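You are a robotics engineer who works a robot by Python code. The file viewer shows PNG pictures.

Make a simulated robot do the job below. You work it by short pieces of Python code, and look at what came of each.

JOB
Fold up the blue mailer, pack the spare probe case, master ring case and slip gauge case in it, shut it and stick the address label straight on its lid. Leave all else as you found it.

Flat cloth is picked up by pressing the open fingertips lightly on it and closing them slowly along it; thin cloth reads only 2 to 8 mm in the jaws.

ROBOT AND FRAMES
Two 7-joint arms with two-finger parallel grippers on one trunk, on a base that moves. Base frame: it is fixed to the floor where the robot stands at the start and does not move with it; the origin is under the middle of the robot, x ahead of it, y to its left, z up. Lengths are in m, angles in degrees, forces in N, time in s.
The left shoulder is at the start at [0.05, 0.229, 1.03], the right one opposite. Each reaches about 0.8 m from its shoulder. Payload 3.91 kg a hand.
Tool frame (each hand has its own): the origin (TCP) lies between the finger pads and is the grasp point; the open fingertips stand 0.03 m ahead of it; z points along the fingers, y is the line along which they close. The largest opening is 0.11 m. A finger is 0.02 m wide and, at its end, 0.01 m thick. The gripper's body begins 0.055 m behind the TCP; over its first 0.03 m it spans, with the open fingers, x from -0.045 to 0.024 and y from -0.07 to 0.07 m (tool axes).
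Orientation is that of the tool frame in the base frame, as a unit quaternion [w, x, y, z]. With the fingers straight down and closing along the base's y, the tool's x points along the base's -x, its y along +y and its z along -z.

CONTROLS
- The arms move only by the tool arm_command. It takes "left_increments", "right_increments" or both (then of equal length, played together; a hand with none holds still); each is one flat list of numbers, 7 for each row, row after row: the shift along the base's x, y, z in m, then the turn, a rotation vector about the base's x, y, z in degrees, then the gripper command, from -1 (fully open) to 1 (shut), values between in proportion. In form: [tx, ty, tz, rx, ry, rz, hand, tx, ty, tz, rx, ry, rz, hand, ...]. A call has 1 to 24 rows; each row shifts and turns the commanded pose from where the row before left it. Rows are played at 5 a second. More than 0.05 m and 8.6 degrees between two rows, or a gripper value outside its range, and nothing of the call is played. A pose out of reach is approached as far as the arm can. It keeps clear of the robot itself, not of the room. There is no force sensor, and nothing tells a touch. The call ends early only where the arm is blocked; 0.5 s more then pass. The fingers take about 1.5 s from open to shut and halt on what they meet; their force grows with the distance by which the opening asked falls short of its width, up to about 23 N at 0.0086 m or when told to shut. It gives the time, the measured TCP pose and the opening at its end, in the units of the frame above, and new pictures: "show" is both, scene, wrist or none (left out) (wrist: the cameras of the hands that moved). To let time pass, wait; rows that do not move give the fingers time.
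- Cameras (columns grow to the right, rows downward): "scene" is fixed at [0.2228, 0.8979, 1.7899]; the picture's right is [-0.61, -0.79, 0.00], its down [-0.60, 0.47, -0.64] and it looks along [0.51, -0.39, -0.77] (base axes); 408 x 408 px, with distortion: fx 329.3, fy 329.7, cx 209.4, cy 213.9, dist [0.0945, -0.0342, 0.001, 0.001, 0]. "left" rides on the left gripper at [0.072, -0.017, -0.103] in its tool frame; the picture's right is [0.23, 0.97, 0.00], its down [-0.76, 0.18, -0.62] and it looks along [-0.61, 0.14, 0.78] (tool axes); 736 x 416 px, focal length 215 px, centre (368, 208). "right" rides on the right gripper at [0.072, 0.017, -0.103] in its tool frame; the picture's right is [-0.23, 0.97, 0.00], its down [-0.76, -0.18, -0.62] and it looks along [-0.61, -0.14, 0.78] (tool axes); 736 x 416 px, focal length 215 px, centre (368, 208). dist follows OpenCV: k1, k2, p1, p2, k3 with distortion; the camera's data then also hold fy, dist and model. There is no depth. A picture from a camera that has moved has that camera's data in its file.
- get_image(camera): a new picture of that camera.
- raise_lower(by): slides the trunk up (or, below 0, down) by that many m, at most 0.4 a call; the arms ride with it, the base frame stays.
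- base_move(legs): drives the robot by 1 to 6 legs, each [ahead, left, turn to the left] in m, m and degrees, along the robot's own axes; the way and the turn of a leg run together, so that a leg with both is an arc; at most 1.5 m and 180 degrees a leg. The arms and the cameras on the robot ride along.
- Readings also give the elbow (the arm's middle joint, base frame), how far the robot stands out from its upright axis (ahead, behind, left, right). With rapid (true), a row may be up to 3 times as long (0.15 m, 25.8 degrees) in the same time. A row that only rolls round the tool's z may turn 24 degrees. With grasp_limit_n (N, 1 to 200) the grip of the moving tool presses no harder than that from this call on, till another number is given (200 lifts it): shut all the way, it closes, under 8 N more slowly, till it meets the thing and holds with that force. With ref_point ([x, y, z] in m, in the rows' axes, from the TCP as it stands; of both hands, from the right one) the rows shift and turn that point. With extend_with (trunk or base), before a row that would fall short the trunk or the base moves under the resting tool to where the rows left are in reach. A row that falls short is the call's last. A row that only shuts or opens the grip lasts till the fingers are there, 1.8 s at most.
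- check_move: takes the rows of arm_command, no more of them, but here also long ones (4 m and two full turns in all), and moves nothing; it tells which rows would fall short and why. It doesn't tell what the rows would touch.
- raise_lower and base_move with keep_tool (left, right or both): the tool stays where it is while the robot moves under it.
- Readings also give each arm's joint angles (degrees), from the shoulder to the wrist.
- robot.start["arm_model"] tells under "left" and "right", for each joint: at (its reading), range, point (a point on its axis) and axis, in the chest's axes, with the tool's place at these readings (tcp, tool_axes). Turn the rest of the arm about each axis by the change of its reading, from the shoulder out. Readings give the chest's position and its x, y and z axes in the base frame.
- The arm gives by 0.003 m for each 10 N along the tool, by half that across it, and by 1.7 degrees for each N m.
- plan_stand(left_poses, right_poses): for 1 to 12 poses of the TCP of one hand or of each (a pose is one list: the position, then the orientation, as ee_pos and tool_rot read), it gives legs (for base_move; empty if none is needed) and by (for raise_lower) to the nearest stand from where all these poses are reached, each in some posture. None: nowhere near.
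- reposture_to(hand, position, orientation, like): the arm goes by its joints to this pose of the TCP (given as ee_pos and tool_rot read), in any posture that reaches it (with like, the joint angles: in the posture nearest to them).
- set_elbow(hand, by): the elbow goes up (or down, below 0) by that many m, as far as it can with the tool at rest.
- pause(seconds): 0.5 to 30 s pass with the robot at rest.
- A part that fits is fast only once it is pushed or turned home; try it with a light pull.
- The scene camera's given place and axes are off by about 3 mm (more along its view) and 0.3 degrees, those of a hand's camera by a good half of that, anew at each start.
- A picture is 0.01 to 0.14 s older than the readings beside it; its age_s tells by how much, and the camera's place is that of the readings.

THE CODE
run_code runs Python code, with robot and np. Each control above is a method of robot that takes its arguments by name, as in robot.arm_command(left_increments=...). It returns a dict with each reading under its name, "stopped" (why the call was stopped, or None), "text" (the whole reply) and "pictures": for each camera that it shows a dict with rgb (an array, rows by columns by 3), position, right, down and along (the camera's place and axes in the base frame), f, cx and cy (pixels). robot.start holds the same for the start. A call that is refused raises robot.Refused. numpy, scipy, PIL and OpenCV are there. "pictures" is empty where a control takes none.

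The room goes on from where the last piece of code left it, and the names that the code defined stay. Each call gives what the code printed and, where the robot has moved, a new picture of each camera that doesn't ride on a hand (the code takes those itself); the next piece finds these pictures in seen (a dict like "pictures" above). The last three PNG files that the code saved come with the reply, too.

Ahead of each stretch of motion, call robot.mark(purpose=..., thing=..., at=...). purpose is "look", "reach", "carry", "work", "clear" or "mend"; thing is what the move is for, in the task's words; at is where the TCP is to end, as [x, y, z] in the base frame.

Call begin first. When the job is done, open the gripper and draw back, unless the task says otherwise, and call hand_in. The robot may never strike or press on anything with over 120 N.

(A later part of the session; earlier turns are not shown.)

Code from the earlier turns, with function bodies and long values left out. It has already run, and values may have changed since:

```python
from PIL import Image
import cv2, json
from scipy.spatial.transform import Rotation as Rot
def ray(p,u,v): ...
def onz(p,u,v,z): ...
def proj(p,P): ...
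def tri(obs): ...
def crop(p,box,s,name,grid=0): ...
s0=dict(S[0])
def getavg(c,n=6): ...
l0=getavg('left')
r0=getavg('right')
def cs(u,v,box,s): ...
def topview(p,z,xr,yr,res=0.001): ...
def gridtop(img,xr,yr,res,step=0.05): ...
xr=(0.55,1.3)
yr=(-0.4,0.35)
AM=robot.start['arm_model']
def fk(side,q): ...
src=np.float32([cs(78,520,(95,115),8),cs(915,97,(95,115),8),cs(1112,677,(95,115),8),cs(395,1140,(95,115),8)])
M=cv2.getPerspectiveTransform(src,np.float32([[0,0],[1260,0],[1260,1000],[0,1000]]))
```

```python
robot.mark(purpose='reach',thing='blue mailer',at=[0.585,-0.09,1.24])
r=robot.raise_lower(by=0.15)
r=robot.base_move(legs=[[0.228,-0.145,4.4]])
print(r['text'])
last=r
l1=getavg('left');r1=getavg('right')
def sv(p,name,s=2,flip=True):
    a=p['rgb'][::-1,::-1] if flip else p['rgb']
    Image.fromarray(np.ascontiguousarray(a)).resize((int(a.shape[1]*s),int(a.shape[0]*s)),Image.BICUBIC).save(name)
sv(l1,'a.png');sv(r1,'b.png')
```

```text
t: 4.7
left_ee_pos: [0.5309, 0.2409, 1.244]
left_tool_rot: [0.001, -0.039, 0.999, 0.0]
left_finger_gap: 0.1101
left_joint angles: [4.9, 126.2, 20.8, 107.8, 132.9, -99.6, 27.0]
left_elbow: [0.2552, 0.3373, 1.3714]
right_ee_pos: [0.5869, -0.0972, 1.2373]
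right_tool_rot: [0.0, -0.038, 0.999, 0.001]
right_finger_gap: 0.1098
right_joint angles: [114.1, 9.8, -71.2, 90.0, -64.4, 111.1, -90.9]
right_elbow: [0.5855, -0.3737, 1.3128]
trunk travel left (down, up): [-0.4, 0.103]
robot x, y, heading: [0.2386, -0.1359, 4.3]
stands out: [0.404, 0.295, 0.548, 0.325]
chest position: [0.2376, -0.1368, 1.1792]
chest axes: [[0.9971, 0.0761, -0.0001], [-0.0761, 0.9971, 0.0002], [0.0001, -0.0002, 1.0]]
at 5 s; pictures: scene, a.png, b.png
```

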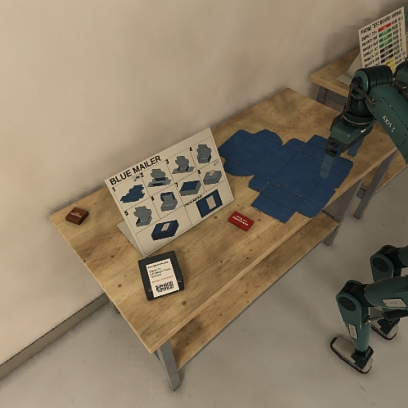

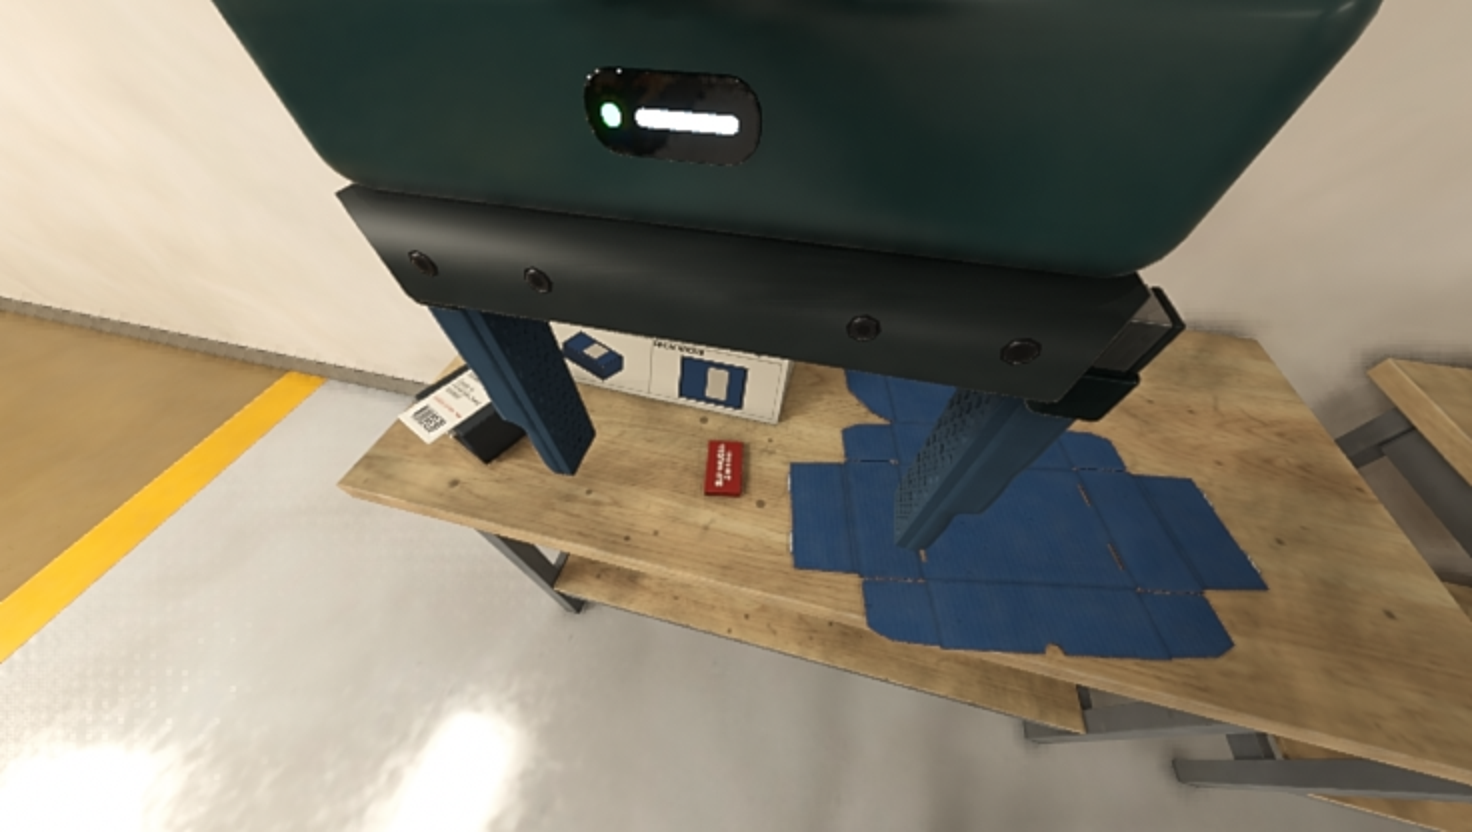

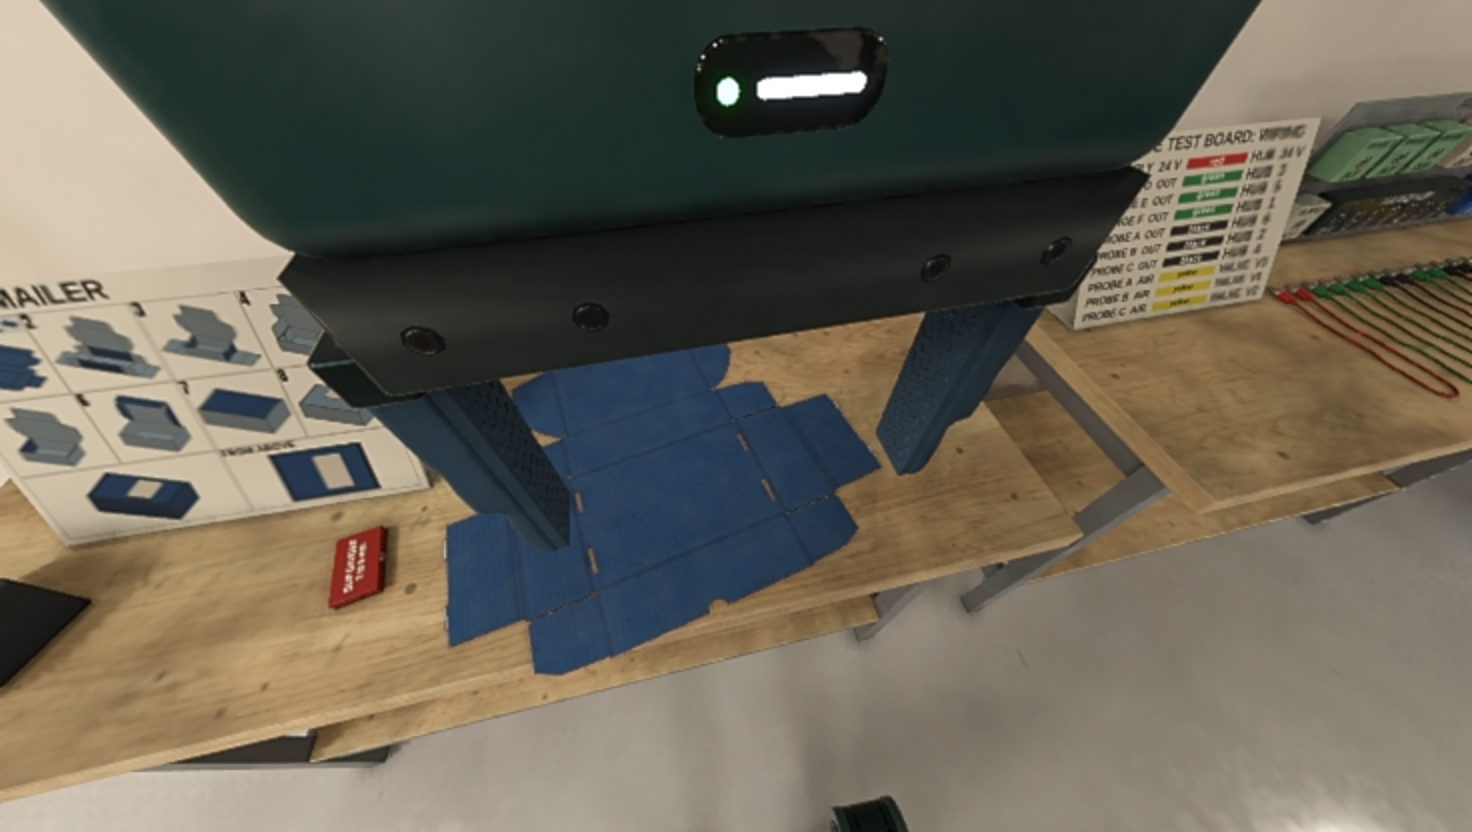

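```python
xr=(0.55,1.15);yr=(-0.4,0.4)
Image.fromarray(gridtop(topview(l1,0.815,xr,yr,0.0005),xr,yr,0.0005)).save('a.png')
Image.fromarray(gridtop(topview(r1,0.815,xr,yr,0.0005),xr,yr,0.0005)).save('b.png')
crop(r1['rgb'][::-1,::-1].copy(),(200,160,450,350),6,'c.png')
```

```text
at 5 s; pictures: a.png, b.png, c.png
```

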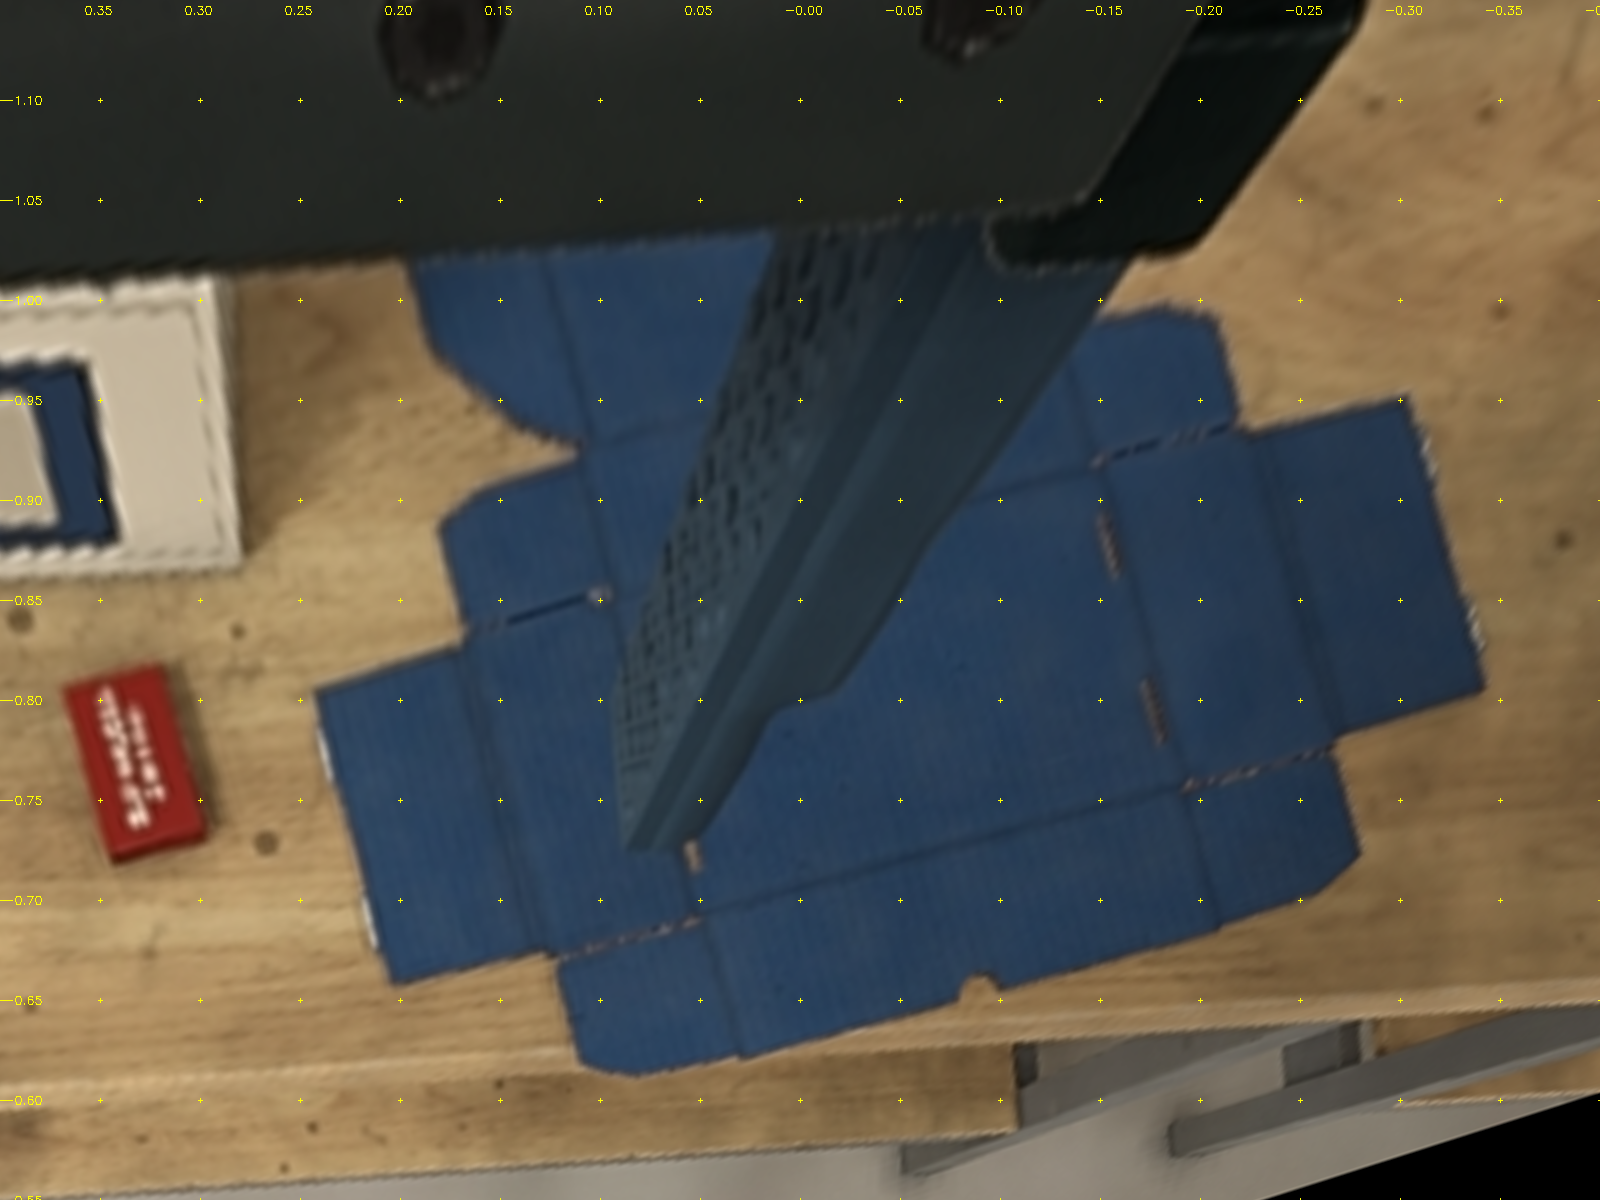

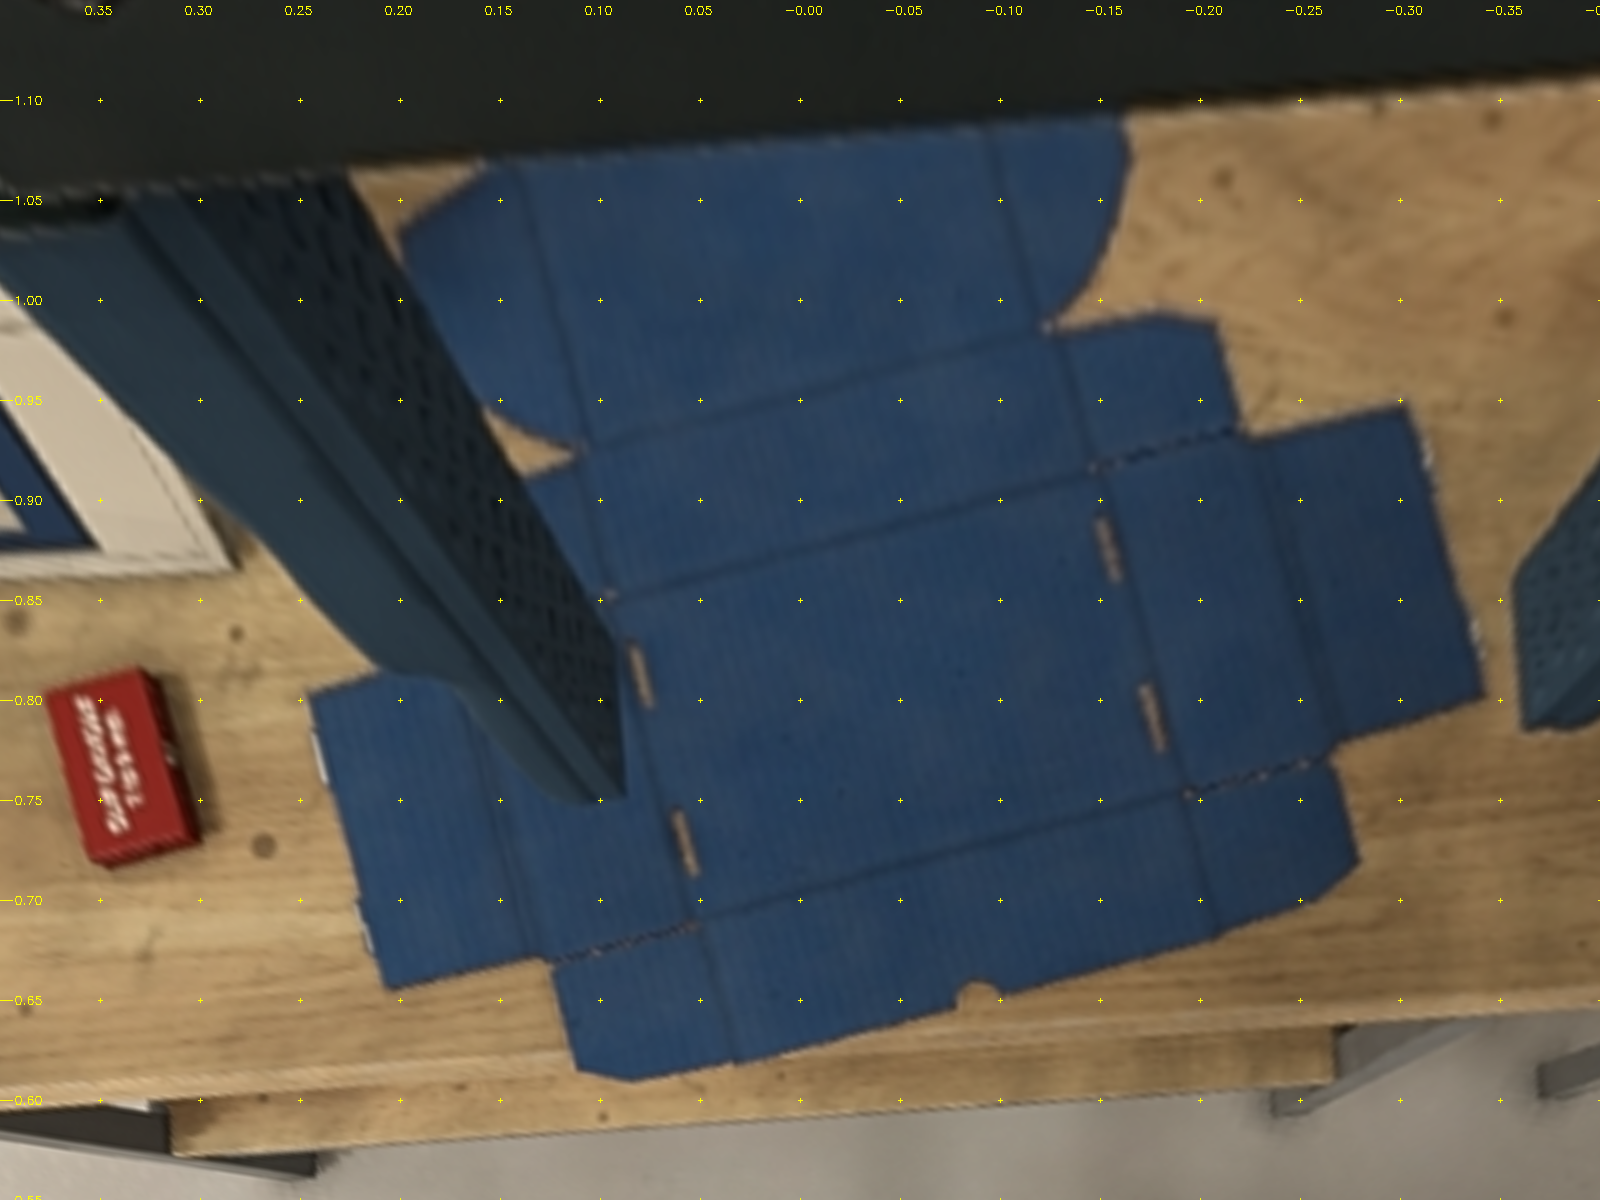

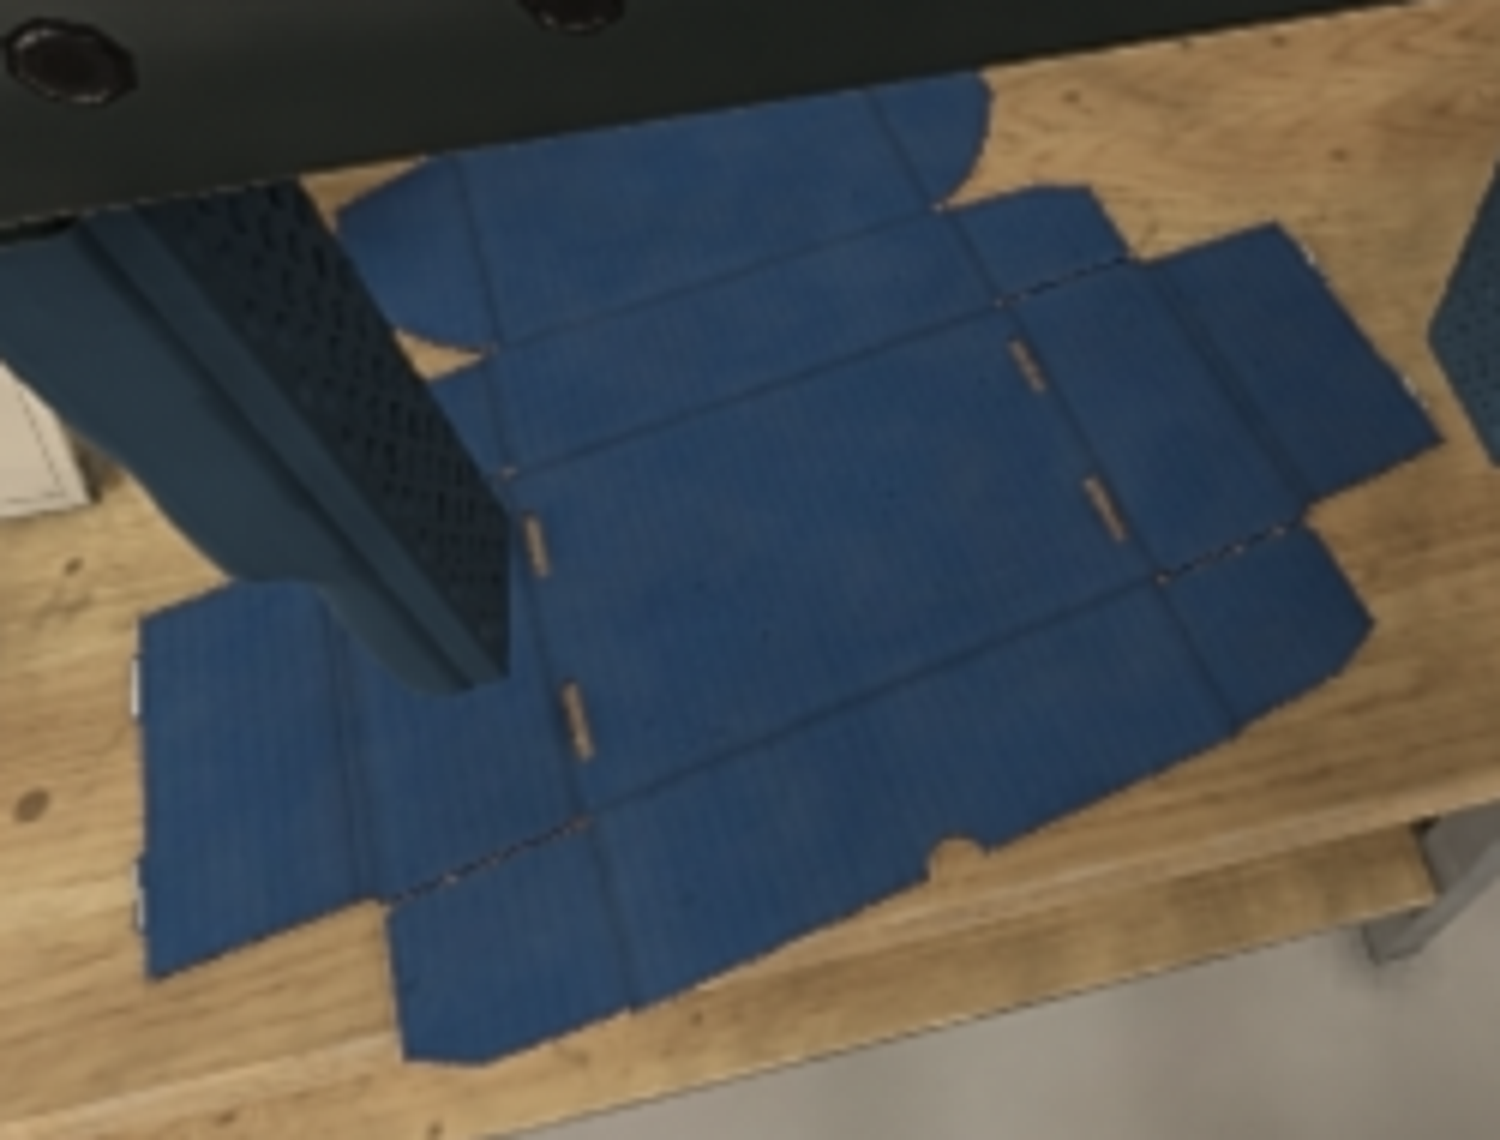

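```python
from scipy.optimize import least_squares
for p,c in [(s0,'scene'),(l0,'left'),(l1,'left'),(r0,'right'),(r1,'right')]: p['cam']=c
def corr(p,c):
    q=dict(p);B=np.stack([p['right'],p['down'],p['along']],1)
    U,_,Vt=np.linalg.svd(B);B=U@Vt
    q['position']=p['position']+B@c[:3]
    B=B@Rot.from_rotvec(c[3:6]).as_matrix()
    q['right'],q['down'],q['along']=B.T
    return q
def woodmask(im):
    f=im.astype(float);return (f[...,0]>f[...,2]*1.35)&(f[...,0]>90)&(f[...,1]>0.66*f[...,0])
def edge_x(y): return 0.6285-0.0745*y
def matches(pa,pb,z=0.815,res=0.001,hw=22,sr=10,th=0.6):
    xr=(0.55,1.33);yr=(-0.56,0.88)
    A=topview(pa,z,xr,yr,res);B=topview(pb,z,xr,yr,res)
    def hp(a):
        g=a.astype(np.float32).mean(2);return cv2.GaussianBlur(g,(0,0),1.5)-cv2.GaussianBlur(g,(0,0),7)
    a,b=hp(A),hp(B);ma,mb=woodmask(A),woodmask(B);out=[]
    m=hw+sr
    for r in range(m,a.shape[0]-m,22):
        for c in range(m,a.shape[1]-m,22):
            x=xr[1]-r*res;y=yr[1]-c*res
            if x<edge_x(y)+0.035 or x>edge_x(y)+0.62: continue
            if ma[r-m:r+m,c-m:c+m].mean()<0.985 or mb[r-m:r+m,c-m:c+m].mean()<0.985: continue
            R=cv2.matchTemplate(b[r-m:r+m+1,c-m:c+m+1],a[r-hw:r+hw+1,c-hw:c+hw+1],cv2.TM_CCOEFF_NORMED)
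            i,j=np.unravel_index(R.argmax(),R.shape)
            if R.max()<th or min(i,j)==0 or max(i,j)==2*sr: continue
            ci=R[i-1,j]-2*R[i,j]+R[i+1,j];cj=R[i,j-1]-2*R[i,j]+R[i,j+1]
            if -cj<0.012 or -ci<0.012: continue
            di=i-sr+0.5*(R[i-1,j]-R[i+1,j])/ci;dj=j-sr+0.5*(R[i,j-1]-R[i,j+1])/cj
            out.append((pa,proj(pa,[x,y,z])[0],pb,proj(pb,[x-di*res,y-dj*res,z])[0]))
    return out
MM=[]
for a,b in [(l1,r1),(l1,s0),(r1,s0),(l0,l1),(r0,r1),(l0,s0),(r0,s0)]:
    m=matches(a,b);print(len(m),end=' ');MM+=m
CI={'left':0,'right':1,'scene':2}
def calres(x,MM):
    cache={};res=[]
    def g(p):
        if id(p) not in cache: cache[id(p)]=corr(p,x[6*CI[p['cam']]:][:6])
        return cache[id(p)]
    for pa,ua,pb,ub in MM:
        res+=list((onz(g(pa),*ua,x[18])-onz(g(pb),*ub,x[18]))[:2]/0.001)
    sg=np.array(([0.0012]*3+[np.radians(0.12)]*3)*2+[0.002,0.002,0.004]+[np.radians(0.2)]*3)
    return np.r_[res,x[:18]/sg*2]
sol=least_squares(calres,np.r_[np.zeros(18),0.815],args=(MM,),loss='soft_l1',x_scale=0.001)
CAL=sol.x;print(np.round(CAL[:18].reshape(3,6)*[1000,1000,1000,57.3,57.3,57.3],2),CAL[18],np.median(abs(sol.fun)))
def C(p): return corr(p,CAL[6*CI[p['cam']]:][:6])
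xr=(0.58,1.1);yr=(-0.38,0.3)
A=topview(C(l1),CAL[18],xr,yr,0.0004);B=topview(C(r1),CAL[18],xr,yr,0.0004)
Image.fromarray(np.stack([A[...,0],B[...,0],B[...,0]],2)).save('a.png')
```

```text
129 279 161 116 54 130 47 [[-0.04 -0.26 -0.05 -0.15 -0.45 -0.04]
 [ 6.66  6.64 -0.35  0.15 -0.83 -0.32]
 [-1.92  9.22  4.87  0.59  0.18  0.05]] 0.8166893724098322 0.7010779188583172
at 5 s; pictures: a.png
```

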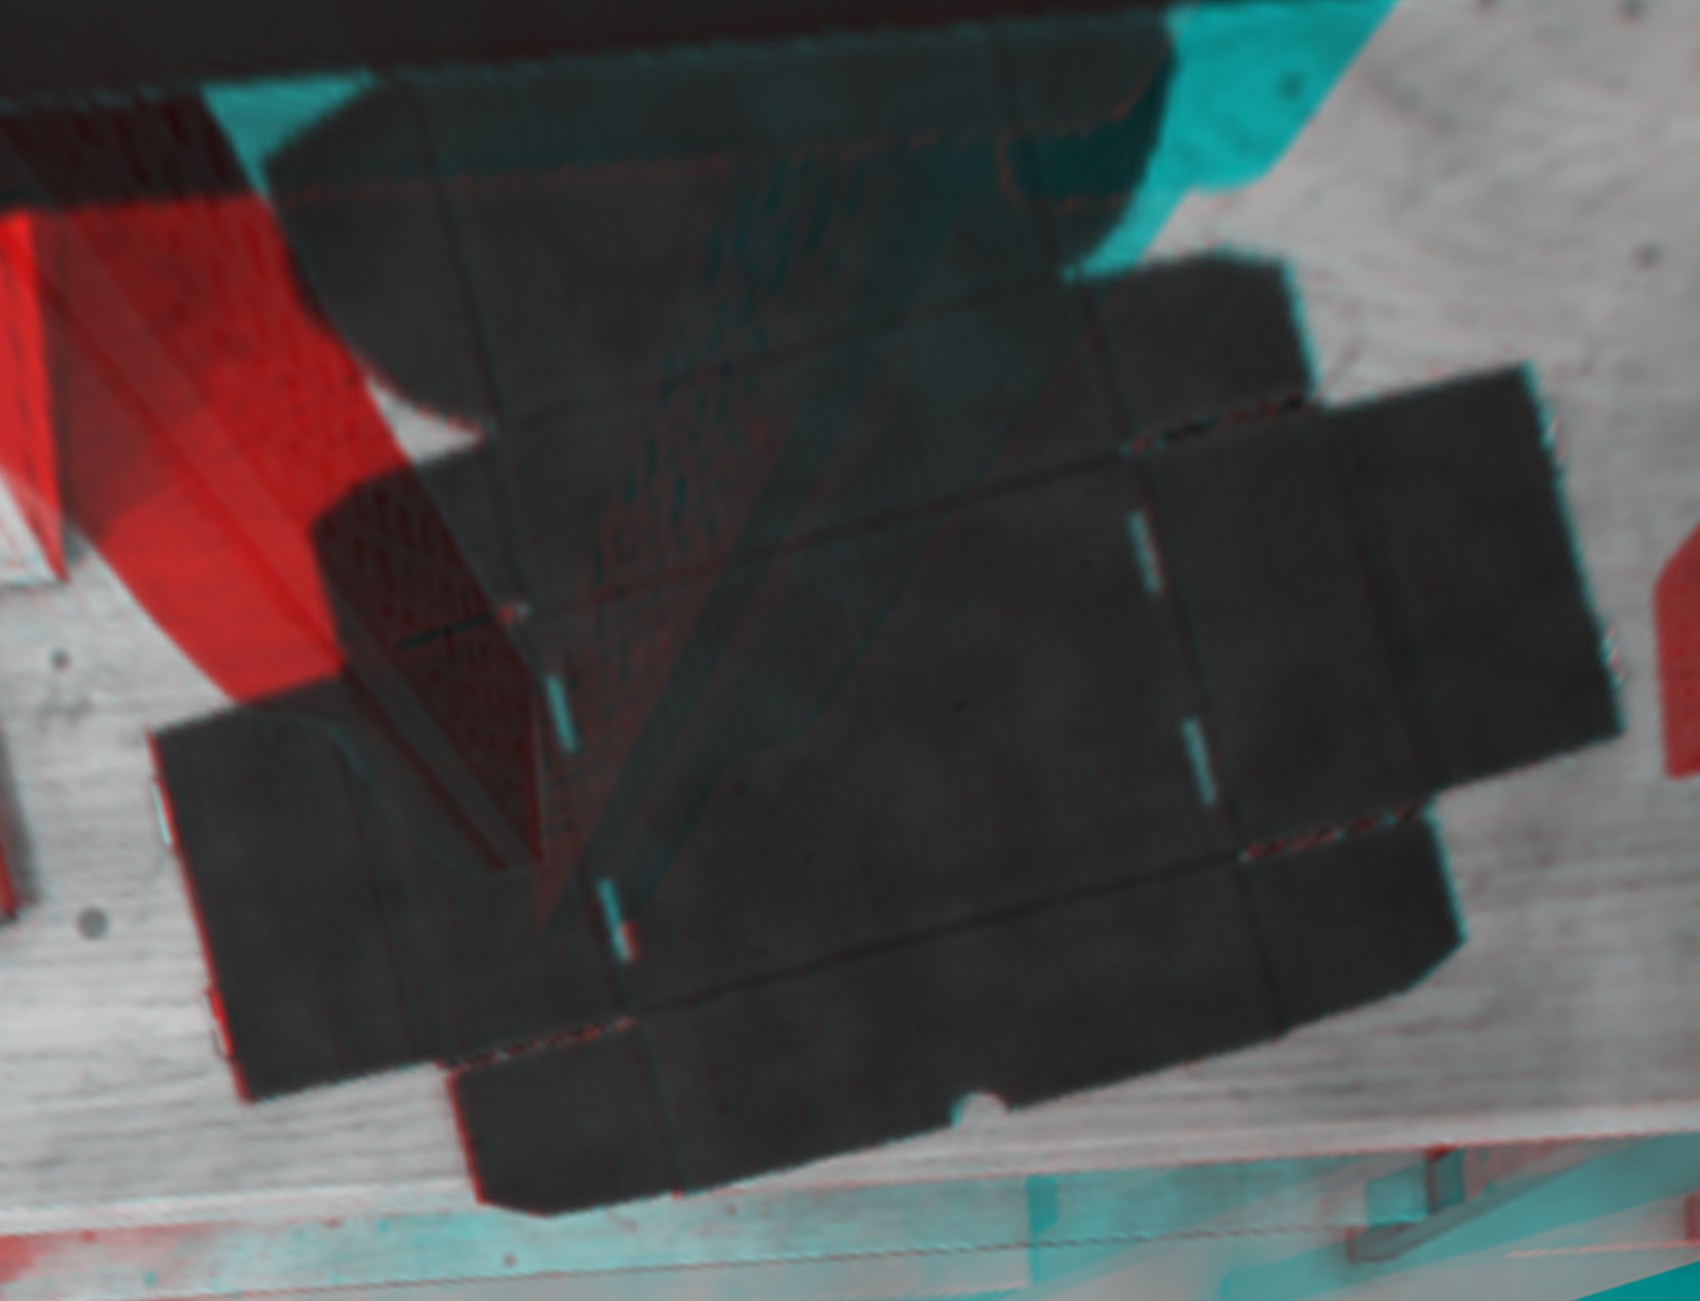

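```python
def q2R(q): return Rot.from_quat([q[1],q[2],q[3],q[0]]).as_matrix()
def R2q(R): q=Rot.from_matrix(R).as_quat();return [float(q[3]),float(q[0]),float(q[1]),float(q[2])]
def half(p):
    if p.get('cam')!='scene' and p['cx']==368: p['cx']=367.5;p['cy']=207.5
    return p
for p in (l0,l1,r0,r1): half(p)
def planeview(p,O,U,V,ur,vr,res):
    us=np.arange(ur[0],ur[1],res);vs=np.arange(vr[0],vr[1],res)
    VV,UU=np.meshgrid(vs,us,indexing='ij')
    P=np.array(O)+UU.reshape(-1,1)*np.array(U)+VV.reshape(-1,1)*np.array(V)
    uv=proj(p,P).astype(np.float32);uv[((P-p['position'])@p['along'])<0.005]=-100
    return cv2.remap(p['rgb'],uv[:,0].reshape(UU.shape),uv[:,1].reshape(UU.shape),cv2.INTER_CUBIC)
def gridp(img,ur,vr,res,step,su=1,sv_=1):
    img=np.ascontiguousarray(img)
    for v in np.arange(np.ceil(vr[0]/step)*step,vr[1],step):
        r=int(round((v-vr[0])/res));cv2.putText(img,'%d'%round(v*1000*sv_),(2,r+4),0,0.4,(255,255,0),1)
        for u in np.arange(np.ceil(ur[0]/step)*step,ur[1],step):
            cv2.drawMarker(img,(int(round((u-ur[0])/res)),r),(255,255,0),cv2.MARKER_CROSS,5,1)
    for u in np.arange(np.ceil(ur[0]/step)*step,ur[1],step):
        cv2.putText(img,'%d'%round(u*1000*su),(int(round((u-ur[0])/res))-10,12),0,0.4,(255,255,0),1)
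    return img
def gam(a,g=0.6): return (255*(a/255.)**g).astype(np.uint8)
out=[]
for p,s in [(l1,'left'),(r1,'right')]:
    R=q2R(last[s+'_tool_rot']);P=np.array(last[s+'_ee_pos'])
    print(s,R.T@(p['position']-P),R.T@p['right'],R.T@p['down'],R.T@p['along'])
    ur=(-0.1,0.1);vr=(-0.06,0.04)
    out.append(gridp(gam(planeview(p,P+R[:,0]*0.01,R[:,1],R[:,2],ur,vr,0.00015)),ur,vr,0.00015,0.01))
Image.fromarray(np.vstack(out)).save('a.png')
ang=np.radians(14.5);ea=np.array([np.cos(ang),np.sin(ang),0]);eb=np.array([-np.sin(ang),np.cos(ang),0])
O=np.array([0.8035,-0.0505,0.818])
ur=(-0.32,0.32);vr=(-0.41,0.18)
Image.fromarray(gridp(gam(planeview(r1,O,-eb,-ea,ur,vr,0.0004)),ur,vr,0.0004,0.02,-1,-1)).save('b.png')
Image.fromarray(gridp(gam(planeview(s0,O,-eb,-ea,ur,vr,0.0004)),ur,vr,0.0004,0.02,-1,-1)).save('c.png')
```

```text
left [ 0.07221687 -0.01671285 -0.10304326] [0.22890556 0.97350802 0.00116646] [-0.76158279  0.17982349 -0.62259291] [-0.60621379  0.14150967  0.78260232]
right [ 0.07248206  0.01626105 -0.10397321] [-0.22821825  0.97357462  0.00186364] [-0.76168258 -0.17732897 -0.62319783] [-0.606392   -0.1437445   0.78216032]
at 5 s; pictures: a.png, b.png, c.png
```

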